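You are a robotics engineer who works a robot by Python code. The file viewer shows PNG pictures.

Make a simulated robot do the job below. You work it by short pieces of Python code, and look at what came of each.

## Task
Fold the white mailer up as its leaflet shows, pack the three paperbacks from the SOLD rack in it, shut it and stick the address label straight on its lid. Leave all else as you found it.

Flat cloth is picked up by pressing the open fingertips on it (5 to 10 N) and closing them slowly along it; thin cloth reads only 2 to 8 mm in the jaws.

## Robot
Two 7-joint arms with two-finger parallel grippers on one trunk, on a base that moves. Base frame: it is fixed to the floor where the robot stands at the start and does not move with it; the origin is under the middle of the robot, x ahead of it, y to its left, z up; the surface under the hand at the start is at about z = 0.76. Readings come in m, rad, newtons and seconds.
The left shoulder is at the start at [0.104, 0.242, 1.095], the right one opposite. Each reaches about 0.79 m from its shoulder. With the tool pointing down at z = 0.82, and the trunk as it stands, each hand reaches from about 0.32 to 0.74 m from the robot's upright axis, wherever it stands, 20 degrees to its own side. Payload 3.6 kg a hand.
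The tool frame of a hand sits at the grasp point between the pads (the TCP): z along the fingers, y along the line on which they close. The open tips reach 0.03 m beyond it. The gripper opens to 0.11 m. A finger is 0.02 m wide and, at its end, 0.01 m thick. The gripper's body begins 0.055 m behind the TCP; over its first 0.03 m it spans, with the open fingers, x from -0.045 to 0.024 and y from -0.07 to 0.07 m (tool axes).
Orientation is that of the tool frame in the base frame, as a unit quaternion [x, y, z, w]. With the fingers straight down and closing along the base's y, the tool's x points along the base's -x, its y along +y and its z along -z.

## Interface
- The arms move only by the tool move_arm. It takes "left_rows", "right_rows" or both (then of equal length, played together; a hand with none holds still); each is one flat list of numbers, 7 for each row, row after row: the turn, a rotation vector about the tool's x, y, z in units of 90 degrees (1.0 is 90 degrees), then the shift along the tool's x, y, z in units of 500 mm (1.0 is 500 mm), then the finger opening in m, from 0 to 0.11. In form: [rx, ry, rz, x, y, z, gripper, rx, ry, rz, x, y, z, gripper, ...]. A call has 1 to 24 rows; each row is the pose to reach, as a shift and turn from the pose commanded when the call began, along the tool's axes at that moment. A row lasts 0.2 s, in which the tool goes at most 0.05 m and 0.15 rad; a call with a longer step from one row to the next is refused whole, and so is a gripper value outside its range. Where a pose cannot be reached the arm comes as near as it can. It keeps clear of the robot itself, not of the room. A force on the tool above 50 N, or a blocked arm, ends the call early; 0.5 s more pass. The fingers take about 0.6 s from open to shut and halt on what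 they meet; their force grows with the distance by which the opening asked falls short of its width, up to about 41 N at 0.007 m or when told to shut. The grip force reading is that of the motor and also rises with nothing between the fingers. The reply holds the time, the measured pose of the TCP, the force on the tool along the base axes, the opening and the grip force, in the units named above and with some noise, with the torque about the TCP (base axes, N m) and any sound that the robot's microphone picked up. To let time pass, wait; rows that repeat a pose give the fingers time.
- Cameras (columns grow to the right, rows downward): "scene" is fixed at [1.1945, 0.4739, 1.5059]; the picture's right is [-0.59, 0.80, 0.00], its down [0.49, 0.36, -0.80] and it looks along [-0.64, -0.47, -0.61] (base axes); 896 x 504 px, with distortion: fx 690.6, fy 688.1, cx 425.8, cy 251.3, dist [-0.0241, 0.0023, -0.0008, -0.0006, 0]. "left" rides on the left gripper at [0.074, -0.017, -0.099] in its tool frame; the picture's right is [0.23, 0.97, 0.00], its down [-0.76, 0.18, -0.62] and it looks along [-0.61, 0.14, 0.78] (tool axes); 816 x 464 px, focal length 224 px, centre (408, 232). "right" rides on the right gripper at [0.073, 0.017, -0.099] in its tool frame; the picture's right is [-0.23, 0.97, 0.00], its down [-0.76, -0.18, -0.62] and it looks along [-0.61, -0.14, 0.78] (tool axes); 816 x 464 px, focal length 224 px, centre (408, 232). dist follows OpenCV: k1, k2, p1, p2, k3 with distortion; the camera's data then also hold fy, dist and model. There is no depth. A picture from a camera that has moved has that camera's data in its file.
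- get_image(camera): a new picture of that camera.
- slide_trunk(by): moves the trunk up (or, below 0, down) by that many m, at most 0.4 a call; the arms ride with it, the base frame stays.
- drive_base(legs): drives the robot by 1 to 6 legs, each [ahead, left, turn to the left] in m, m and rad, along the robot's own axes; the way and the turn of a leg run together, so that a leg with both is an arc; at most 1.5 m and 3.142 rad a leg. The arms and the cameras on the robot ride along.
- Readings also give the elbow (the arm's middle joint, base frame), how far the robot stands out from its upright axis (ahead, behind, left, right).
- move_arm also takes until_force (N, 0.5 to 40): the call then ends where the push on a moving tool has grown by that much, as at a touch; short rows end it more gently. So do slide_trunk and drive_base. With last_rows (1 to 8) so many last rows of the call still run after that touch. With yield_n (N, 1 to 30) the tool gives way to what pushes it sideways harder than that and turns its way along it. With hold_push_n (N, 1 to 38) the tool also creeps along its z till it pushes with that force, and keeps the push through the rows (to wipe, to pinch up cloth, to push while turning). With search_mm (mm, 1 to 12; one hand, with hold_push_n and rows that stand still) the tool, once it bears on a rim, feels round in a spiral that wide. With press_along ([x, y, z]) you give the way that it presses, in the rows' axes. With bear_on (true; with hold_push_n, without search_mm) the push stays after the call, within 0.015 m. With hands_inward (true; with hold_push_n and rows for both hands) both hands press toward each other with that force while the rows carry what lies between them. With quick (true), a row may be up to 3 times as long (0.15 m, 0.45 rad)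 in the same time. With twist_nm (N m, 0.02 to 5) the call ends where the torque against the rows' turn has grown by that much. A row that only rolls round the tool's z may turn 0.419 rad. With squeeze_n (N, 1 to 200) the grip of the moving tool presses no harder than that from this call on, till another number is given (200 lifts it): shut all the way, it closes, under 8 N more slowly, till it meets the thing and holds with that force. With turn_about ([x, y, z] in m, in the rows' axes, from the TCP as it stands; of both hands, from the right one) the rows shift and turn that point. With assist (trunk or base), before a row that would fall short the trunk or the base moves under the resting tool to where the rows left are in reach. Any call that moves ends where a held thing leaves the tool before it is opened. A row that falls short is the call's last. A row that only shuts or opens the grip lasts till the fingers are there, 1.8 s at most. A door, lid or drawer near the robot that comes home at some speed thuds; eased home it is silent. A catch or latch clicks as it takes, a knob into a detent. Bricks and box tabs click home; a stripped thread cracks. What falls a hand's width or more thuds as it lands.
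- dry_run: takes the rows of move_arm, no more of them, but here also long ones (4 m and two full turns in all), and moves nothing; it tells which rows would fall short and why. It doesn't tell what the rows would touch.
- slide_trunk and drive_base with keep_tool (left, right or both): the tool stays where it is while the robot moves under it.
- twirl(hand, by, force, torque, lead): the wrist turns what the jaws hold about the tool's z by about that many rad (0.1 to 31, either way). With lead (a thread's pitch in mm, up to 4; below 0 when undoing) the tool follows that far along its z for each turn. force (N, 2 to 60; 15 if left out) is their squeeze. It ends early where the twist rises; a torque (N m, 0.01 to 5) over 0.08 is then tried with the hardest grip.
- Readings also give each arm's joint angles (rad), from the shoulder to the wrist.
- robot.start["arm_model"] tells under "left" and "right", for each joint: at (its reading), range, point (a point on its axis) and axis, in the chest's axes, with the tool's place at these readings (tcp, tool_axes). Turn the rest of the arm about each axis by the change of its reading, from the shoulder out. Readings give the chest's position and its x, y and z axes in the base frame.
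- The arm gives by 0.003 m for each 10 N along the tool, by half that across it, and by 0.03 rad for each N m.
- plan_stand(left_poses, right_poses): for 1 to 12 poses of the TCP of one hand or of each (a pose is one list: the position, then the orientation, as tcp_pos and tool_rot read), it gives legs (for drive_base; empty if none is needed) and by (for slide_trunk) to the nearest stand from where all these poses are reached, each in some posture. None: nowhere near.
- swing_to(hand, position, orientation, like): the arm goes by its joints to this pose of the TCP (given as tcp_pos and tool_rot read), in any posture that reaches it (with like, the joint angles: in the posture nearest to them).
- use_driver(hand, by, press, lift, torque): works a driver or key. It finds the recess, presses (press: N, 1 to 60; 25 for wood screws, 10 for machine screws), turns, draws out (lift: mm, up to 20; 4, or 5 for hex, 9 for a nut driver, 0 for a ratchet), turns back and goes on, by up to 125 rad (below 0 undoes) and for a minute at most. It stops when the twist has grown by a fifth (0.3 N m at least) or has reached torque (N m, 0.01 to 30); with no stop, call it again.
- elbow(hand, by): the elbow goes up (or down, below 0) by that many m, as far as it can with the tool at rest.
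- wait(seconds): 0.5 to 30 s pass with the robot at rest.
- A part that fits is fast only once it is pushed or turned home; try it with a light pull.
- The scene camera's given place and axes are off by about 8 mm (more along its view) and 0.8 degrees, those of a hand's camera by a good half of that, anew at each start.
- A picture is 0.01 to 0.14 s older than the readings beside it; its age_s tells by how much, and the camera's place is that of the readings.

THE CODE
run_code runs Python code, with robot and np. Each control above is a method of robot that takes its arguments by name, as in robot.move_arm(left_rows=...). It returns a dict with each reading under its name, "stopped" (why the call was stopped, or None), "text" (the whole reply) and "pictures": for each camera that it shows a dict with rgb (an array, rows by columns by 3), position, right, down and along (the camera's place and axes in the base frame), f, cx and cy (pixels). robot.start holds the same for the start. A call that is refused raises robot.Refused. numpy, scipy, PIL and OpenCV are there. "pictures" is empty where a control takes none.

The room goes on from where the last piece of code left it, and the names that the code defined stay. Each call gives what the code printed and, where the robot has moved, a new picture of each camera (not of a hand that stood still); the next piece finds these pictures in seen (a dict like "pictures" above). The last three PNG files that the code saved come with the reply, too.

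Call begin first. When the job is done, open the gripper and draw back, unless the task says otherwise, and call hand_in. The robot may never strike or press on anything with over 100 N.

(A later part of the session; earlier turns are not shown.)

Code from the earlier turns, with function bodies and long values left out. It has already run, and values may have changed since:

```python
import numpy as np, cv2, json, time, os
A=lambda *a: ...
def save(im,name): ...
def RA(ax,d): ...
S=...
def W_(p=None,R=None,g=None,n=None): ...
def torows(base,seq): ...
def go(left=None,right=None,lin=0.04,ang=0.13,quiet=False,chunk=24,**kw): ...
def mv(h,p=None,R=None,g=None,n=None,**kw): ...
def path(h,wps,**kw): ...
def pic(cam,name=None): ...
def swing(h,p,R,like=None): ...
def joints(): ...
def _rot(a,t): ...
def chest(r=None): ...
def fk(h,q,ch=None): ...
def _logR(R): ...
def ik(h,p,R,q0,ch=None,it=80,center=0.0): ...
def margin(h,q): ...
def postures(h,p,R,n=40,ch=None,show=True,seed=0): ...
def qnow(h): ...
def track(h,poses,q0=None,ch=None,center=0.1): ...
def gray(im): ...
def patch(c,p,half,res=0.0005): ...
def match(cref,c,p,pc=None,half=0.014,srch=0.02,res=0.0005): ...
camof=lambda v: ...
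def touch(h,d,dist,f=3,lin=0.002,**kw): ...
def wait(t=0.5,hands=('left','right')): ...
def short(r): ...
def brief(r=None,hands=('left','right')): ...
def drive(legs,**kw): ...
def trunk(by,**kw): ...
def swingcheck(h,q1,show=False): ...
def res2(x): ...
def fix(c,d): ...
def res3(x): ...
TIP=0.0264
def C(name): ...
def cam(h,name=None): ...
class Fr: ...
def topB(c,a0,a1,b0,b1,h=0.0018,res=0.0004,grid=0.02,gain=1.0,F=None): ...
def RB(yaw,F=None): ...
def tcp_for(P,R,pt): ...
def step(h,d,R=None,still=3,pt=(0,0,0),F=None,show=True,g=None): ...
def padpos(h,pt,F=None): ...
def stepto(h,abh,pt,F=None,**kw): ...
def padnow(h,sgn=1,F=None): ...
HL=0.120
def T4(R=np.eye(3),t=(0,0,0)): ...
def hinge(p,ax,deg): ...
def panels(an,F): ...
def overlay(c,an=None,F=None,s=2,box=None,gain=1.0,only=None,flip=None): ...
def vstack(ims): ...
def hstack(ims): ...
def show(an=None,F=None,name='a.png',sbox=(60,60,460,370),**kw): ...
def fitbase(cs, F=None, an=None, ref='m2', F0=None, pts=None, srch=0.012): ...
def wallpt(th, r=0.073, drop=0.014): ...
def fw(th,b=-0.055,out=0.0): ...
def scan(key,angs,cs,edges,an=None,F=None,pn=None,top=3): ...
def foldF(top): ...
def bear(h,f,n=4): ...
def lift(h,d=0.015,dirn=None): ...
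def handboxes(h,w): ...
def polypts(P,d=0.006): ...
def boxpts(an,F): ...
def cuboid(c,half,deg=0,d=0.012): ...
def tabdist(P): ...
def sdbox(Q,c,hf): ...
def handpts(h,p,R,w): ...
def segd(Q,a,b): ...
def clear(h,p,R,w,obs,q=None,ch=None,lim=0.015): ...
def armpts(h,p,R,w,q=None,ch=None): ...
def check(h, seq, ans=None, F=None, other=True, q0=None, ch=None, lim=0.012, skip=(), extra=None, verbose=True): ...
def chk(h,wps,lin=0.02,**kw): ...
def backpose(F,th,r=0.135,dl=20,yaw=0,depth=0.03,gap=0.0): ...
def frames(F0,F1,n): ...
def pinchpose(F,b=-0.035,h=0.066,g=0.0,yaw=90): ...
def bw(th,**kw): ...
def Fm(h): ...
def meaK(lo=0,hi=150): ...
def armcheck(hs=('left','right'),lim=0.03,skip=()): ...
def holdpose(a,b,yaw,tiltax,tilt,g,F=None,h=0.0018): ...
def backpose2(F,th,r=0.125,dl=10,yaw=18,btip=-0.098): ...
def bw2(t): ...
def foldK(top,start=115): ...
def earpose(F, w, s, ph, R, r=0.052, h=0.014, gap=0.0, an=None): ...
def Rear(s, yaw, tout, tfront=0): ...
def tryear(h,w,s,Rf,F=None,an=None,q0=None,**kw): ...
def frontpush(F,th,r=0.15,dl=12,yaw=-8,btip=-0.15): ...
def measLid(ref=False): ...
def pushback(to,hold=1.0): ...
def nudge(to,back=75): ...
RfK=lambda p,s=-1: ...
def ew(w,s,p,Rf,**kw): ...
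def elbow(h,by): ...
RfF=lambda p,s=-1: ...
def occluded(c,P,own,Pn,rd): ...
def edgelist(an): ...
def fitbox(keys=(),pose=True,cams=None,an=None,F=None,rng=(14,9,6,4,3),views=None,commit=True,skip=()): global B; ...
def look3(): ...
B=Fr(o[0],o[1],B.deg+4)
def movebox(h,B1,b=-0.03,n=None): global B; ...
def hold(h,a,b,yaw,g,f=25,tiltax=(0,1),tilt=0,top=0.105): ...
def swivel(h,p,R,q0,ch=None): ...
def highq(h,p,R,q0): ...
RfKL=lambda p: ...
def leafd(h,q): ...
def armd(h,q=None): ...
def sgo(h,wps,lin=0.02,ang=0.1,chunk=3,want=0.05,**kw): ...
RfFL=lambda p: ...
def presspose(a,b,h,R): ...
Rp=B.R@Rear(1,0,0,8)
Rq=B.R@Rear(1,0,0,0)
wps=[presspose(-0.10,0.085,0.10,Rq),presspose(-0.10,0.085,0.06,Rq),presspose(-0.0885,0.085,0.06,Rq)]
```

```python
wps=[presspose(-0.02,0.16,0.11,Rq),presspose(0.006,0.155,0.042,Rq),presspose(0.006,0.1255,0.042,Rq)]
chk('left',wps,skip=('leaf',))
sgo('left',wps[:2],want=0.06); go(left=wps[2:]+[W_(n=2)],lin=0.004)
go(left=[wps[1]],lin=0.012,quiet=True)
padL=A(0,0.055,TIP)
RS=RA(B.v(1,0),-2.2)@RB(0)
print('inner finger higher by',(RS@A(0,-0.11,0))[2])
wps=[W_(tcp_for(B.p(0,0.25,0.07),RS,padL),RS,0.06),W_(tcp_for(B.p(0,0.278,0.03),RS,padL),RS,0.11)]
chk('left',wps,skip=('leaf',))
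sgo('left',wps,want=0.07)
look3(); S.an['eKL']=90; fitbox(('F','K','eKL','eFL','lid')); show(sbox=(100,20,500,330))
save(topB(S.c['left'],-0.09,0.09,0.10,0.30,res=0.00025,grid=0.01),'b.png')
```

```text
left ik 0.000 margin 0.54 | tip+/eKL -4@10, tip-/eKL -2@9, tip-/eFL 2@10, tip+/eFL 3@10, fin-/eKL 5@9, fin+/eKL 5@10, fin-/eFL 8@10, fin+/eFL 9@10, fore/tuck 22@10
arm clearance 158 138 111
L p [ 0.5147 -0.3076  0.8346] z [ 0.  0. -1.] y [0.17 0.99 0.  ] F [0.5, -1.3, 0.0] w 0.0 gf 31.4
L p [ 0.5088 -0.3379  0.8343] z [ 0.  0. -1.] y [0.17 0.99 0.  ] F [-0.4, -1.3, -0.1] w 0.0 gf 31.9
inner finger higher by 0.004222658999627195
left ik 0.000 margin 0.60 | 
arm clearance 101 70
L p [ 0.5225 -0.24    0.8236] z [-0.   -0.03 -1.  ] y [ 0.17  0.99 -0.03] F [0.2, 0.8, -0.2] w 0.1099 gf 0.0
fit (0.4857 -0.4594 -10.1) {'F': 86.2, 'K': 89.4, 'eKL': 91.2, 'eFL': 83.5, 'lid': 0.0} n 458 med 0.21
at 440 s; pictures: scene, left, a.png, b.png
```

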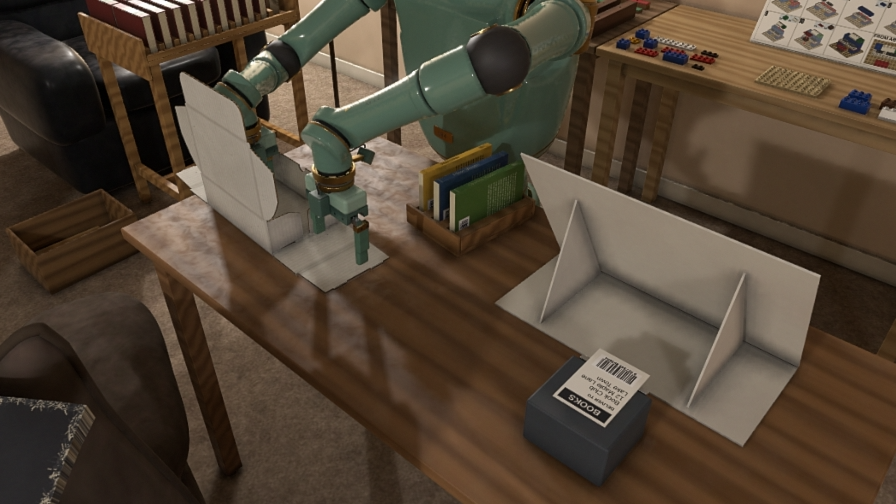

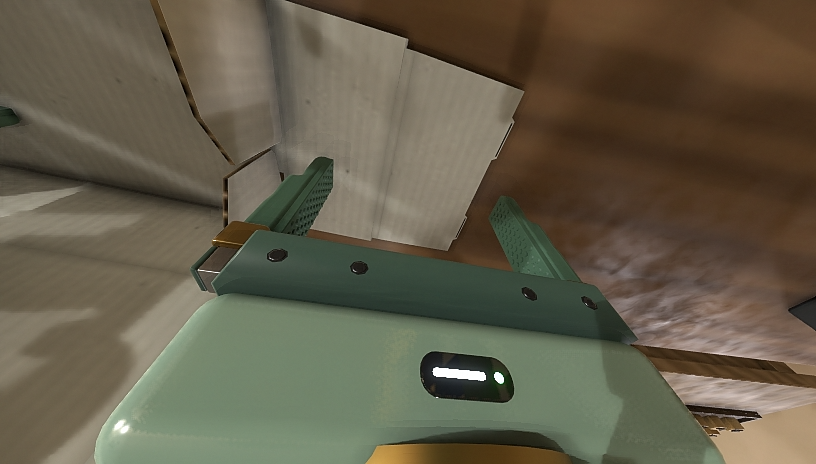

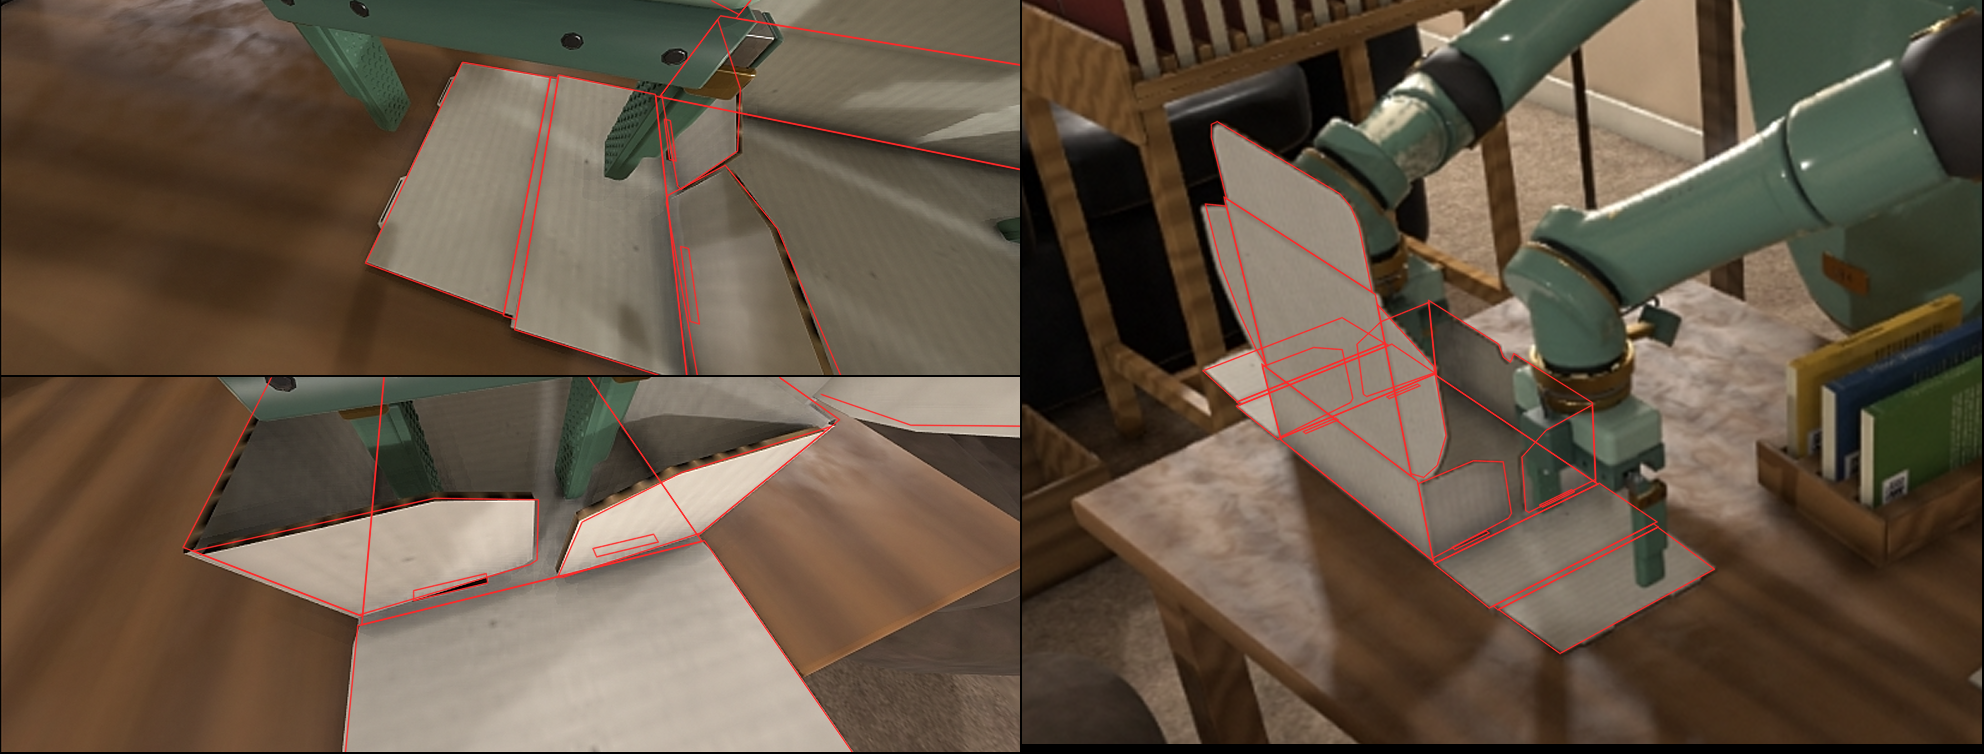

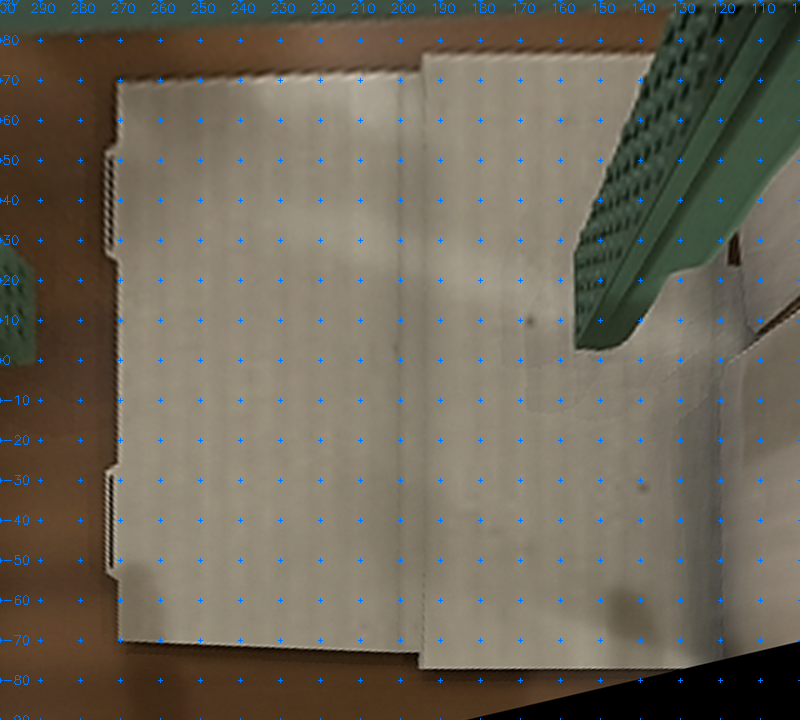

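```python
sgo('left',[W_(tcp_for(B.p(0,0.276,0.005),RS,padL),RS,0.11)],lin=0.01,want=0.07); elbow('left',0.05); print(armd('left'))
for i in range(12):
    f=step('left',A(0,0,-0.0007),pt=padL)
    if f[2]>1.3: break
r=mv('left',g=0.085,n=3,squeeze_n=3.5); wait(0.8,('left',)); print(Fm('left'),padnow('left'))
if S.r['left_grip_width']>0.092 and Fm('left')[1]>3:
    p,R=S.cmd['left']
    go(left=[W_(p+B.v(0,0,0.004)),W_(p+B.v(0,-0.0005,0.012)),W_(p+B.v(0,-0.002,0.025)),W_(p+B.v(0,-0.005,0.04)),W_(n=2)])
    print(Fm('left'),padnow('left'),armd('left'))
look3(); S.an.update(oL=10,sL=5,iL=5); show(sbox=(100,20,500,330))
```

```text
arm clearance 58
L p [ 0.5235 -0.2417  0.7998] z [-0.   -0.03 -1.  ] y [ 0.17  0.99 -0.03] F [0.2, -0.5, 1.0] w 0.1099 gf 0.1
L p [ 0.5237 -0.2417  0.7996] z [-0.   -0.03 -1.  ] y [ 0.17  0.99 -0.03] F [0.8, -0.1, -0.2] w 0.1099 gf 0.1
[ 2.09  0.28 -2.49  1.57  2.25 -0.88  1.22] [0.4176, -0.0488, 1.1827]
0.11510064782742455
cmd [ -0.  276.    4.3] meas [ -0.9 275.6   6.8] F [ 0.7 -0.1 -0.1]
cmd [ -0.  276.    3.6] meas [ -1.8 274.6   5.3] F [ 0.4  0.5 -0.1]
cmd [ -0.  276.    2.9] meas [ -0.  275.1   3.6] F [ 0.3 -0.2 -0.3]
cmd [ -0.  276.    2.2] meas [ -1.6 275.1   3.2] F [-0.4  1.3  0.2]
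cmd [ -0.  276.    1.5] meas [ -1.6 274.8   2.7] F [ 0.2 -0.3 -0.1]
cmd [ -0.  276.    0.8] meas [ -1.6 275.9   2.9] F [ 0.2 -0.5  0. ]
cmd [ -0.  276.    0.1] meas [ -1.7 276.    2.7] F [-0.9 -0.7 -0.4]
cmd [ -0.  276.   -0.6] meas [ -1.5 276.    0.6] F [-0.  -0.3 -0.1]
cmd [ -0.  276.   -1.3] meas [ -1.6 276.1   0.7] F [-0.3 -0.7 -0.9]
cmd [ -0. 276.  -2.] meas [ -1.1 275.7  -1.4] F [-0.4  0.1  0.5]
cmd [ -0.  276.   -2.7] meas [ -1.  275.2  -1.8] F [ 0.   0.4 -0.3]
cmd [ -0.  276.   -3.4] meas [ -1.  275.2  -1.8] F [ 0.3 -0.1  1.3]
L p [ 0.524  -0.2398  0.793 ] z [-0.01 -0.03 -1.  ] y [ 0.17  0.99 -0.03] F [0.9, 7.3, 2.5] w 0.1001 gf 3.5
L p [ 0.524  -0.2398  0.793 ] z [-0.01 -0.03 -1.  ] y [ 0.17  0.99 -0.03] F [-0.1, 8.1, 2.3] w 0.1001 gf 3.5
[-0.8  7.6  2.5] [-0.0013  0.2722  0.0007]
L p [ 0.5231 -0.2445  0.8324] z [-0.   -0.02 -1.  ] y [ 0.17  0.99 -0.02] F [1.3, 6.0, 1.2] w 0.0959 gf 2.7
[-0.5  5.5  1.5] [-0.0014  0.2655  0.0403] 0.08055772413176412
at 467 s; pictures: scene, left, a.png
```

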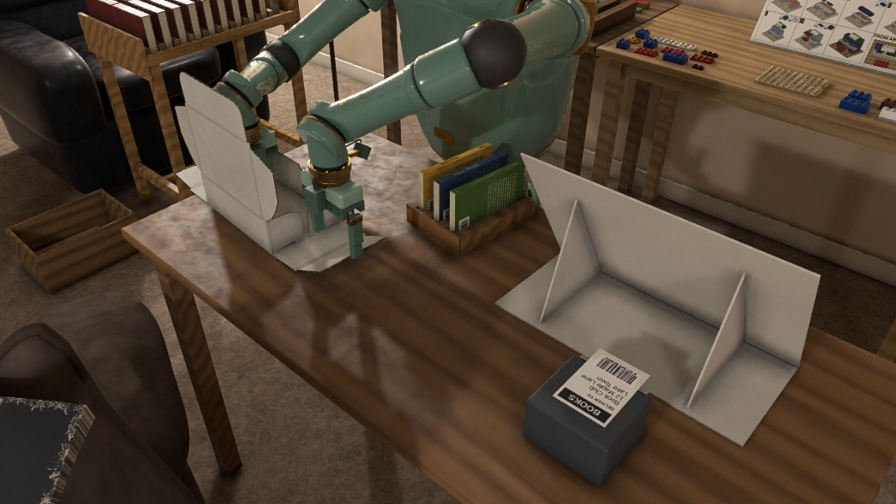

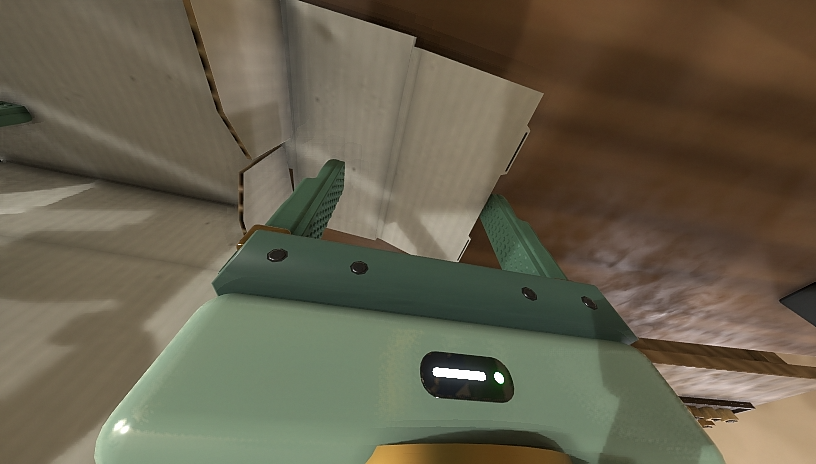

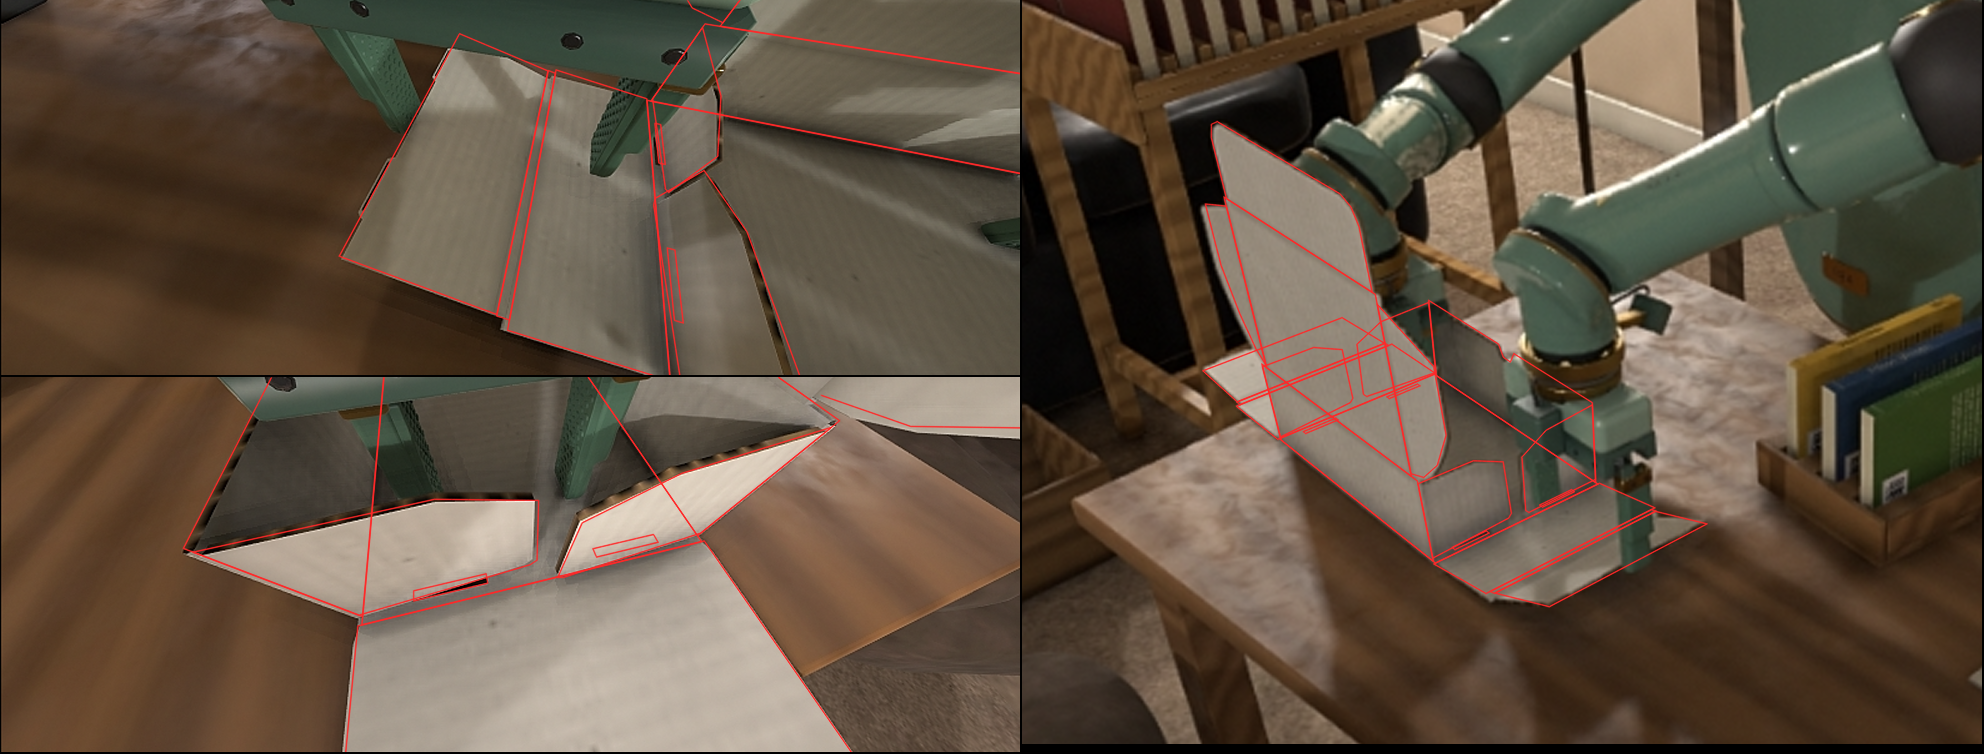

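```python
def sidearc(th,r,g,s=1,R=None,drop=0.0):
    t=np.radians(th); R=RS if R is None else R
    return W_(tcp_for(B.p(0,s*(HL+r*np.cos(t)),r*np.sin(t)-drop),R,A(0,s*g/2,TIP)),R,g)
print('cmd pad at 0.085:',padpos('left',A(0,0.0425,TIP)))
for ths_ in (((19,0.146),(23,0.146),(28,0.146)),((34,0.146),(40,0.1455),(46,0.145)),((53,0.144),(60,0.143))):
    go(left=[sidearc(t,r,0.085) for t,r in ths_]+[W_(n=3)],lin=0.008,quiet=True)
    print(ths_[-1],Fm('left'),padnow('left'),S.r['left_grip_width'],round(armd('left'),3))
    if S.bad or armd('left')<0.03: break
look3(); S.an.update(oL=45,sL=15,iL=15); fitbox(('oL','sL','iL'),pose=False,rng=(25,14,9,6,4)); show(sbox=(100,20,500,330))
```

```text
cmd pad at 0.085: [0.     0.2585 0.0371]
(28, 0.146) [-0.2  0.1 -0.3] [-0.002   0.2476  0.07  ] 0.0852 0.098
(46, 0.145) [ 0.  -0.1  0.2] [-0.0028  0.2201  0.1045] 0.0852 0.12
(60, 0.143) [-0.1 -0.   0.1] [-0.0025  0.1916  0.1259] 0.0852 0.137
fit (0.4857 -0.4594 -10.1) {'oL': 45.0, 'sL': 11.3, 'iL': 9.9} n 553 med 0.40
at 474 s; pictures: scene, left, a.png
```

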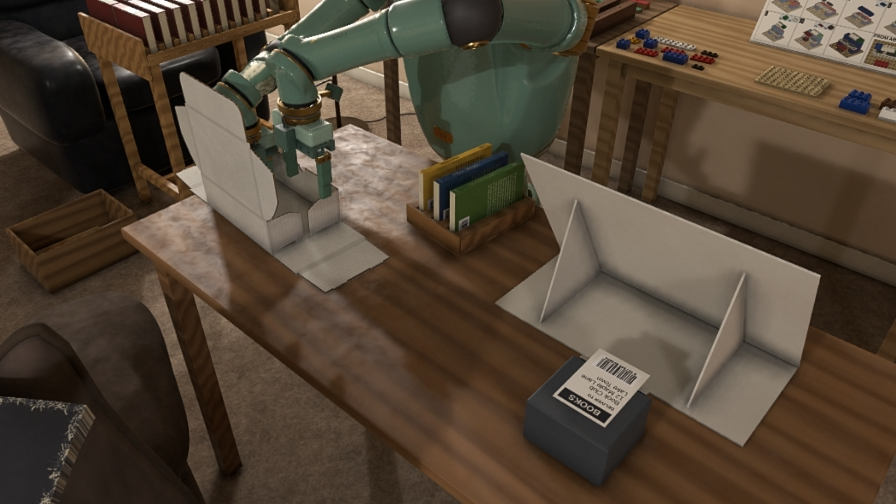

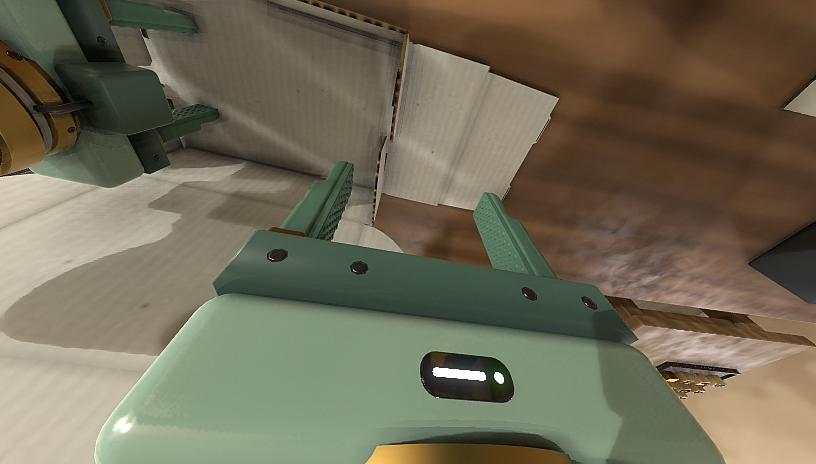

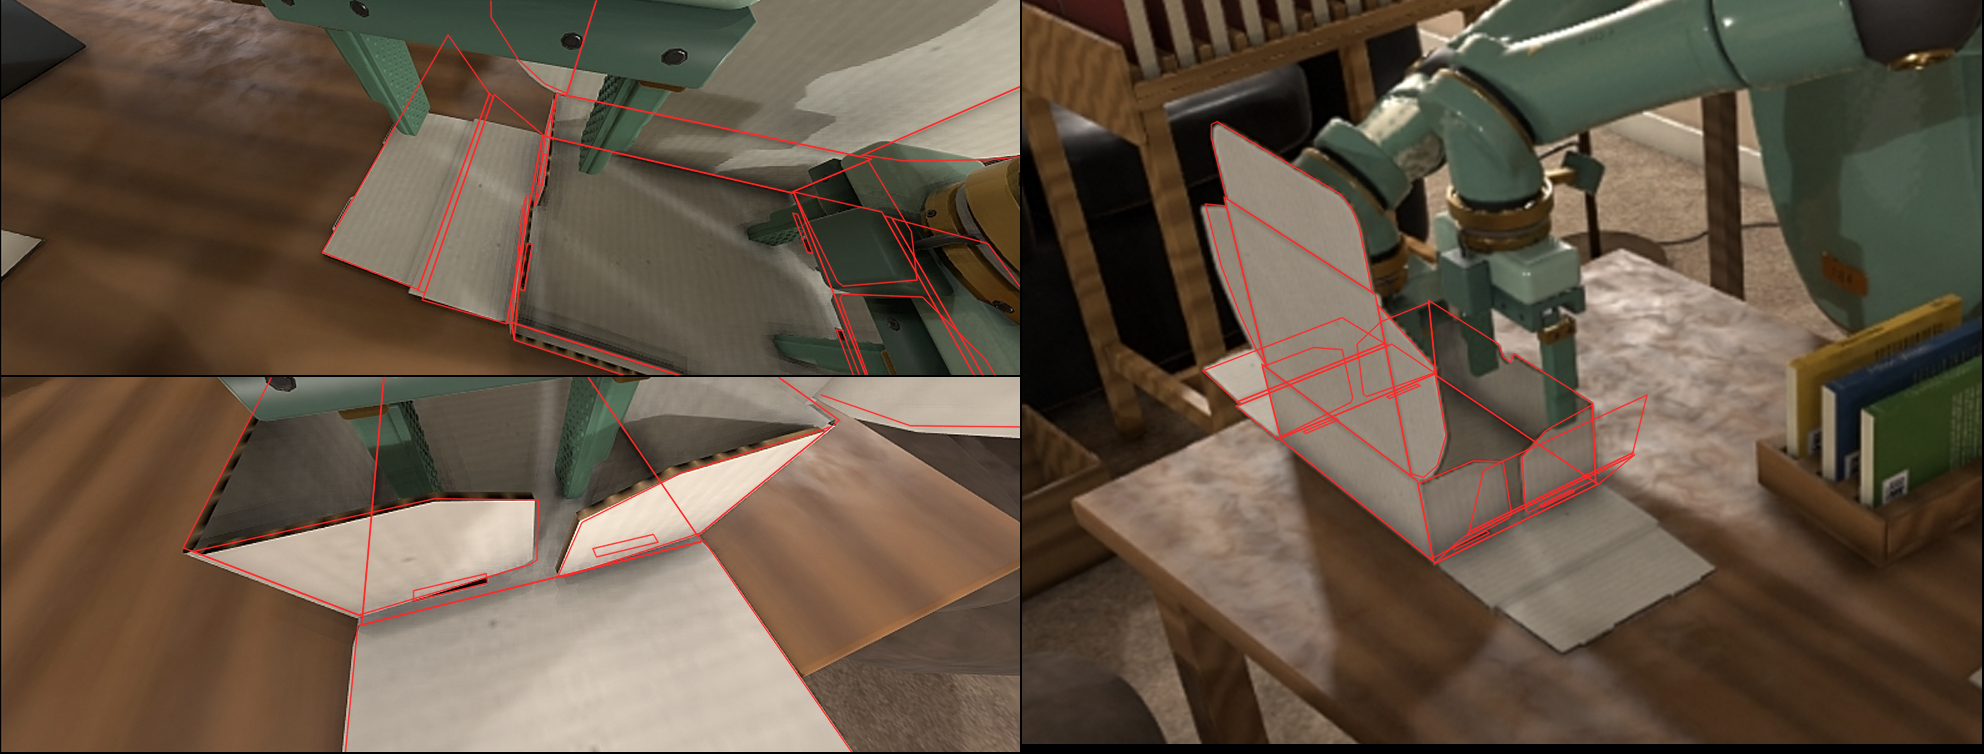

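```python
S.an.update(oL=0,sL=0,iL=0)
mv('left',g=0.11,n=2,squeeze_n=200,quiet=True)
sgo('left',[W_(tcp_for(B.p(0,0.278,0.09),RS,padL),RS,0.11),W_(tcp_for(B.p(0,0.276,0.006),RS,padL),RS,0.11)],lin=0.015,want=0.08)
elbow('left',0.05)
look3(); fitbox(('F','K','eKL','eFL','lid','oL'))
for i in range(9):
    f=step('left',A(0,0,-0.0013 if i<6 else -0.0007),pt=padL,show=False)
    if f[2]>1.5: break
print(padnow('left'),f)
r=mv('left',g=0.06,n=3,squeeze_n=3.5); wait(0.8,('left',)); print(Fm('left'),padnow('left'))
if S.r['left_grip_width']>0.092 and Fm('left')[1]>3:
    p,R=S.cmd['left']
    def up(th): t=np.radians(th); return W_(p+B.v(0,-0.15*(1-np.cos(t))*0.9,0.149*np.sin(t)))
    for ths_ in ((1.5,5,10,16),(21,26,31),(36,41,46)):
        go(left=[up(t) for t in ths_]+[W_(n=2)],lin=0.02,quiet=True)
        print(ths_[-1],Fm('left'),padnow('left'),S.r['left_grip_width'],round(armd('left'),3))
        if S.r['left_grip_width']<0.065: break
look3(); S.an.update(oL=35,sL=10,iL=10); fitbox(('oL','sL','iL'),pose=False,rng=(25,14,9,6,4)); show(sbox=(100,20,500,330))
```

```text
arm clearance 117 98 80 up61 105
L p [ 0.523  -0.2392  0.7999] z [-0.01 -0.04 -1.  ] y [ 0.17  0.99 -0.04] F [-0.1, 0.2, -0.5] w 0.1097 gf 0.0
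L p [ 0.5236 -0.2406  0.8005] z [-0.01 -0.04 -1.  ] y [ 0.17  0.99 -0.04] F [0.2, -1.1, -0.3] w 0.1097 gf 0.1
    left hand out of reach, approached as far as the arm can: row 1
[ 2.13  0.24 -2.55  1.57  2.32 -0.83  1.16] [0.4175, -0.0629, 1.1903]
fit (0.4853 -0.4592 -10.1) {'F': 86.0, 'K': 88.9, 'eKL': 90.7, 'eFL': 81.1, 'lid': 0.5, 'oL': 0.6} n 428 med 0.19
[-0.0001  0.2763 -0.0006] [-0.1445 -0.3303  2.    ]
L p [ 0.5232 -0.2389  0.7921] z [-0.   -0.03 -1.  ] y [ 0.17  0.98 -0.03] F [2.0, 5.8, 1.6] w 0.0996 gf 3.5
L p [ 0.5232 -0.2389  0.7921] z [-0.   -0.03 -1.  ] y [ 0.17  0.98 -0.03] F [1.9, 6.1, 1.8] w 0.0996 gf 3.7
[0.9 6.4 1.7] [-0.0013  0.2727 -0.0002]
16 [0.2 0.2 0. ] [-0.0017  0.2527  0.039 ] 0.074 0.075
31 [ 0.  -0.1  0. ] [-0.0003  0.2301  0.0754] 0.0588 0.097
fit (0.4853 -0.4592 -10.1) {'oL': 43.2, 'sL': 0.7, 'iL': 4.8} n 489 med 0.40
at 509 s; pictures: scene, left, a.png
```

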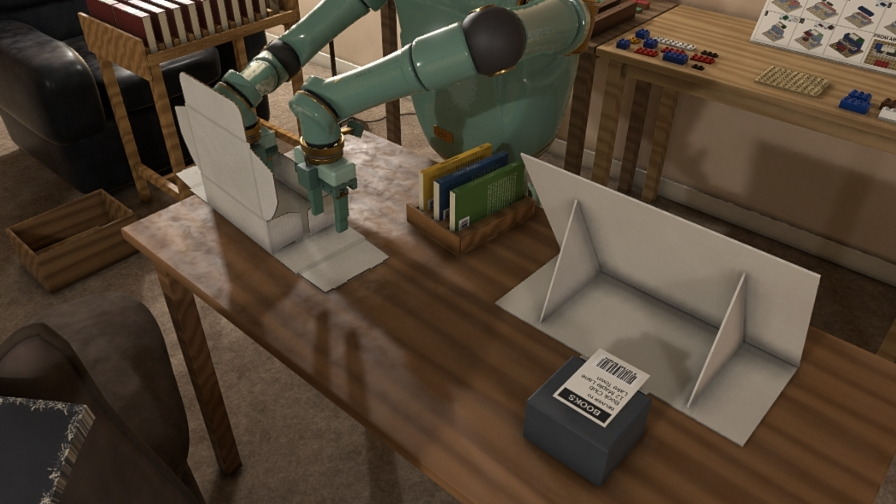

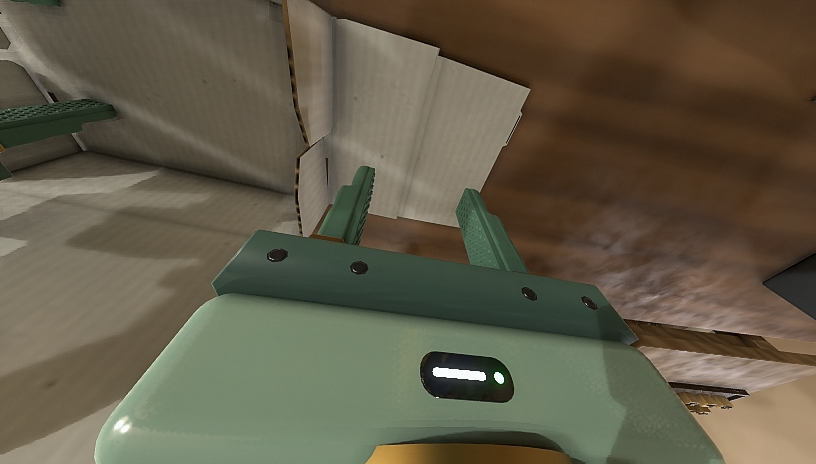

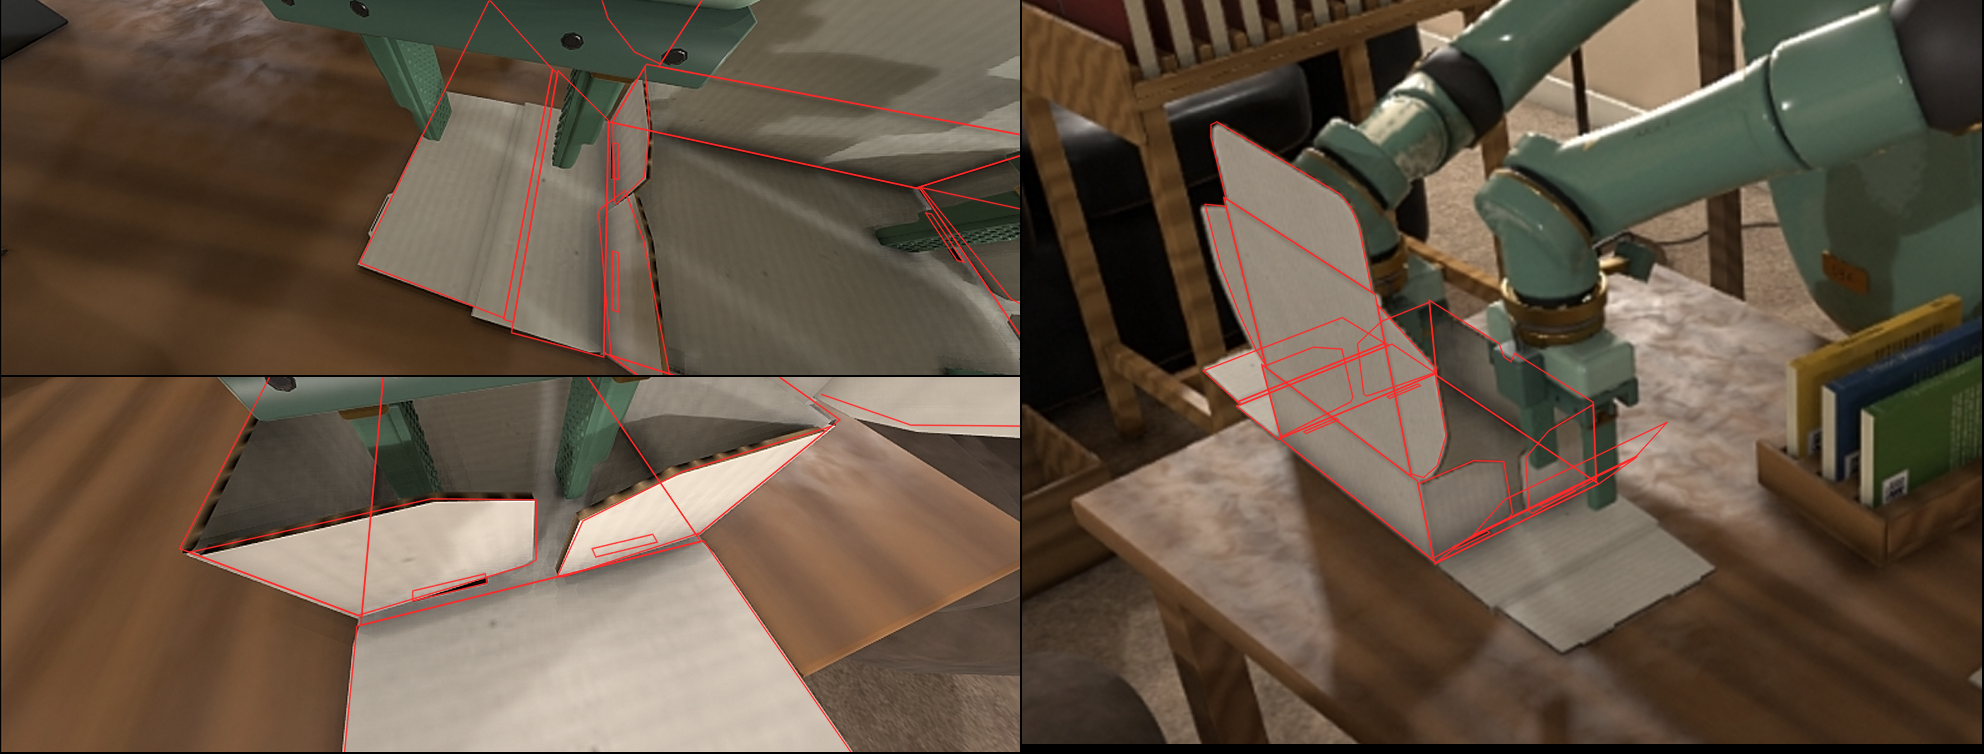

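```python
S.an.update(oL=0,sL=0,iL=0)
RS=RA(B.v(1,0),-2.8)@RB(0); padL=A(0,0.045,TIP)
mv('left',g=0.09,n=2,squeeze_n=200,quiet=True)
sgo('left',[W_(tcp_for(B.p(0,0.279,0.07),RS,padL),RS,0.09),W_(tcp_for(B.p(0,0.2765,0.005),RS,padL),RS,0.09)],lin=0.015,want=0.08)
for i in range(10):
    f=step('left',A(0,0,-0.0015 if i<5 else -0.001),pt=padL,show=False)
    if f[2]>3.5: break
print(padnow('left'),f,armd('left'))
r=mv('left',g=0.04,n=3,squeeze_n=4.2); wait(0.8,('left',)); print(Fm('left'),padnow('left'))
def creep(p,hs,bias=0.004):
    def up(h): return W_(p+B.v(0,-(0.15-np.sqrt(0.15**2-h*h))-bias*min(1,h/0.02),h))
    for grp in hs:
        go(left=[up(h) for h in grp],lin=0.003,quiet=True)
        print(grp[-1],Fm('left'),padnow('left'),S.r['left_grip_width'],round(armd('left'),3))
        if np.linalg.norm(Fm('left'))<2: return False
    return True
if S.r['left_grip_width']>0.07 and Fm('left')[1]>3:
    p,R=S.cmd['left']
    ok=creep(p,((0.005,0.01,0.02),(0.03,0.04,0.05),(0.06,0.07,0.08),(0.09,0.10,0.108)))
look3(); S.an.update(oL=35,sL=10,iL=10); fitbox(('oL','sL','iL'),pose=False,rng=(25,14,9,6,4)); show(sbox=(100,20,500,330))
```

```text
arm clearance 82 63 up59 98
L p [ 0.5253 -0.2311  0.7999] z [-0.01 -0.04 -1.  ] y [ 0.17  0.99 -0.04] F [0.3, 0.7, 1.7] w 0.0897 gf 0.0
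[-0.001   0.2757  0.0002] [-1.3149 -0.0302  6.4   ] 0.059769730182338374
L p [ 0.5254 -0.2259  0.7918] z [-0.01 -0.03 -1.  ] y [ 0.17  0.99 -0.03] F [-0.4, 6.9, 5.3] w 0.0767 gf 4.1
L p [ 0.5254 -0.2259  0.7918] z [-0.01 -0.03 -1.  ] y [ 0.17  0.99 -0.03] F [-2.0, 7.4, 5.9] w 0.0767 gf 3.8
[-1.6  7.2  5.3] [-0.0015  0.2743 -0.0003]
0.02 [ 0.  13.1  2.5] [-0.0022  0.2701  0.0171] 0.077 0.06
0.05 [-0.1  0.4  0.1] [-0.0014  0.2501  0.0482] 0.0639 0.077
fit (0.4853 -0.4592 -10.1) {'oL': 39.1, 'sL': 57.3, 'iL': -63.5} n 475 med 0.40
at 538 s; pictures: scene, left, a.png
```

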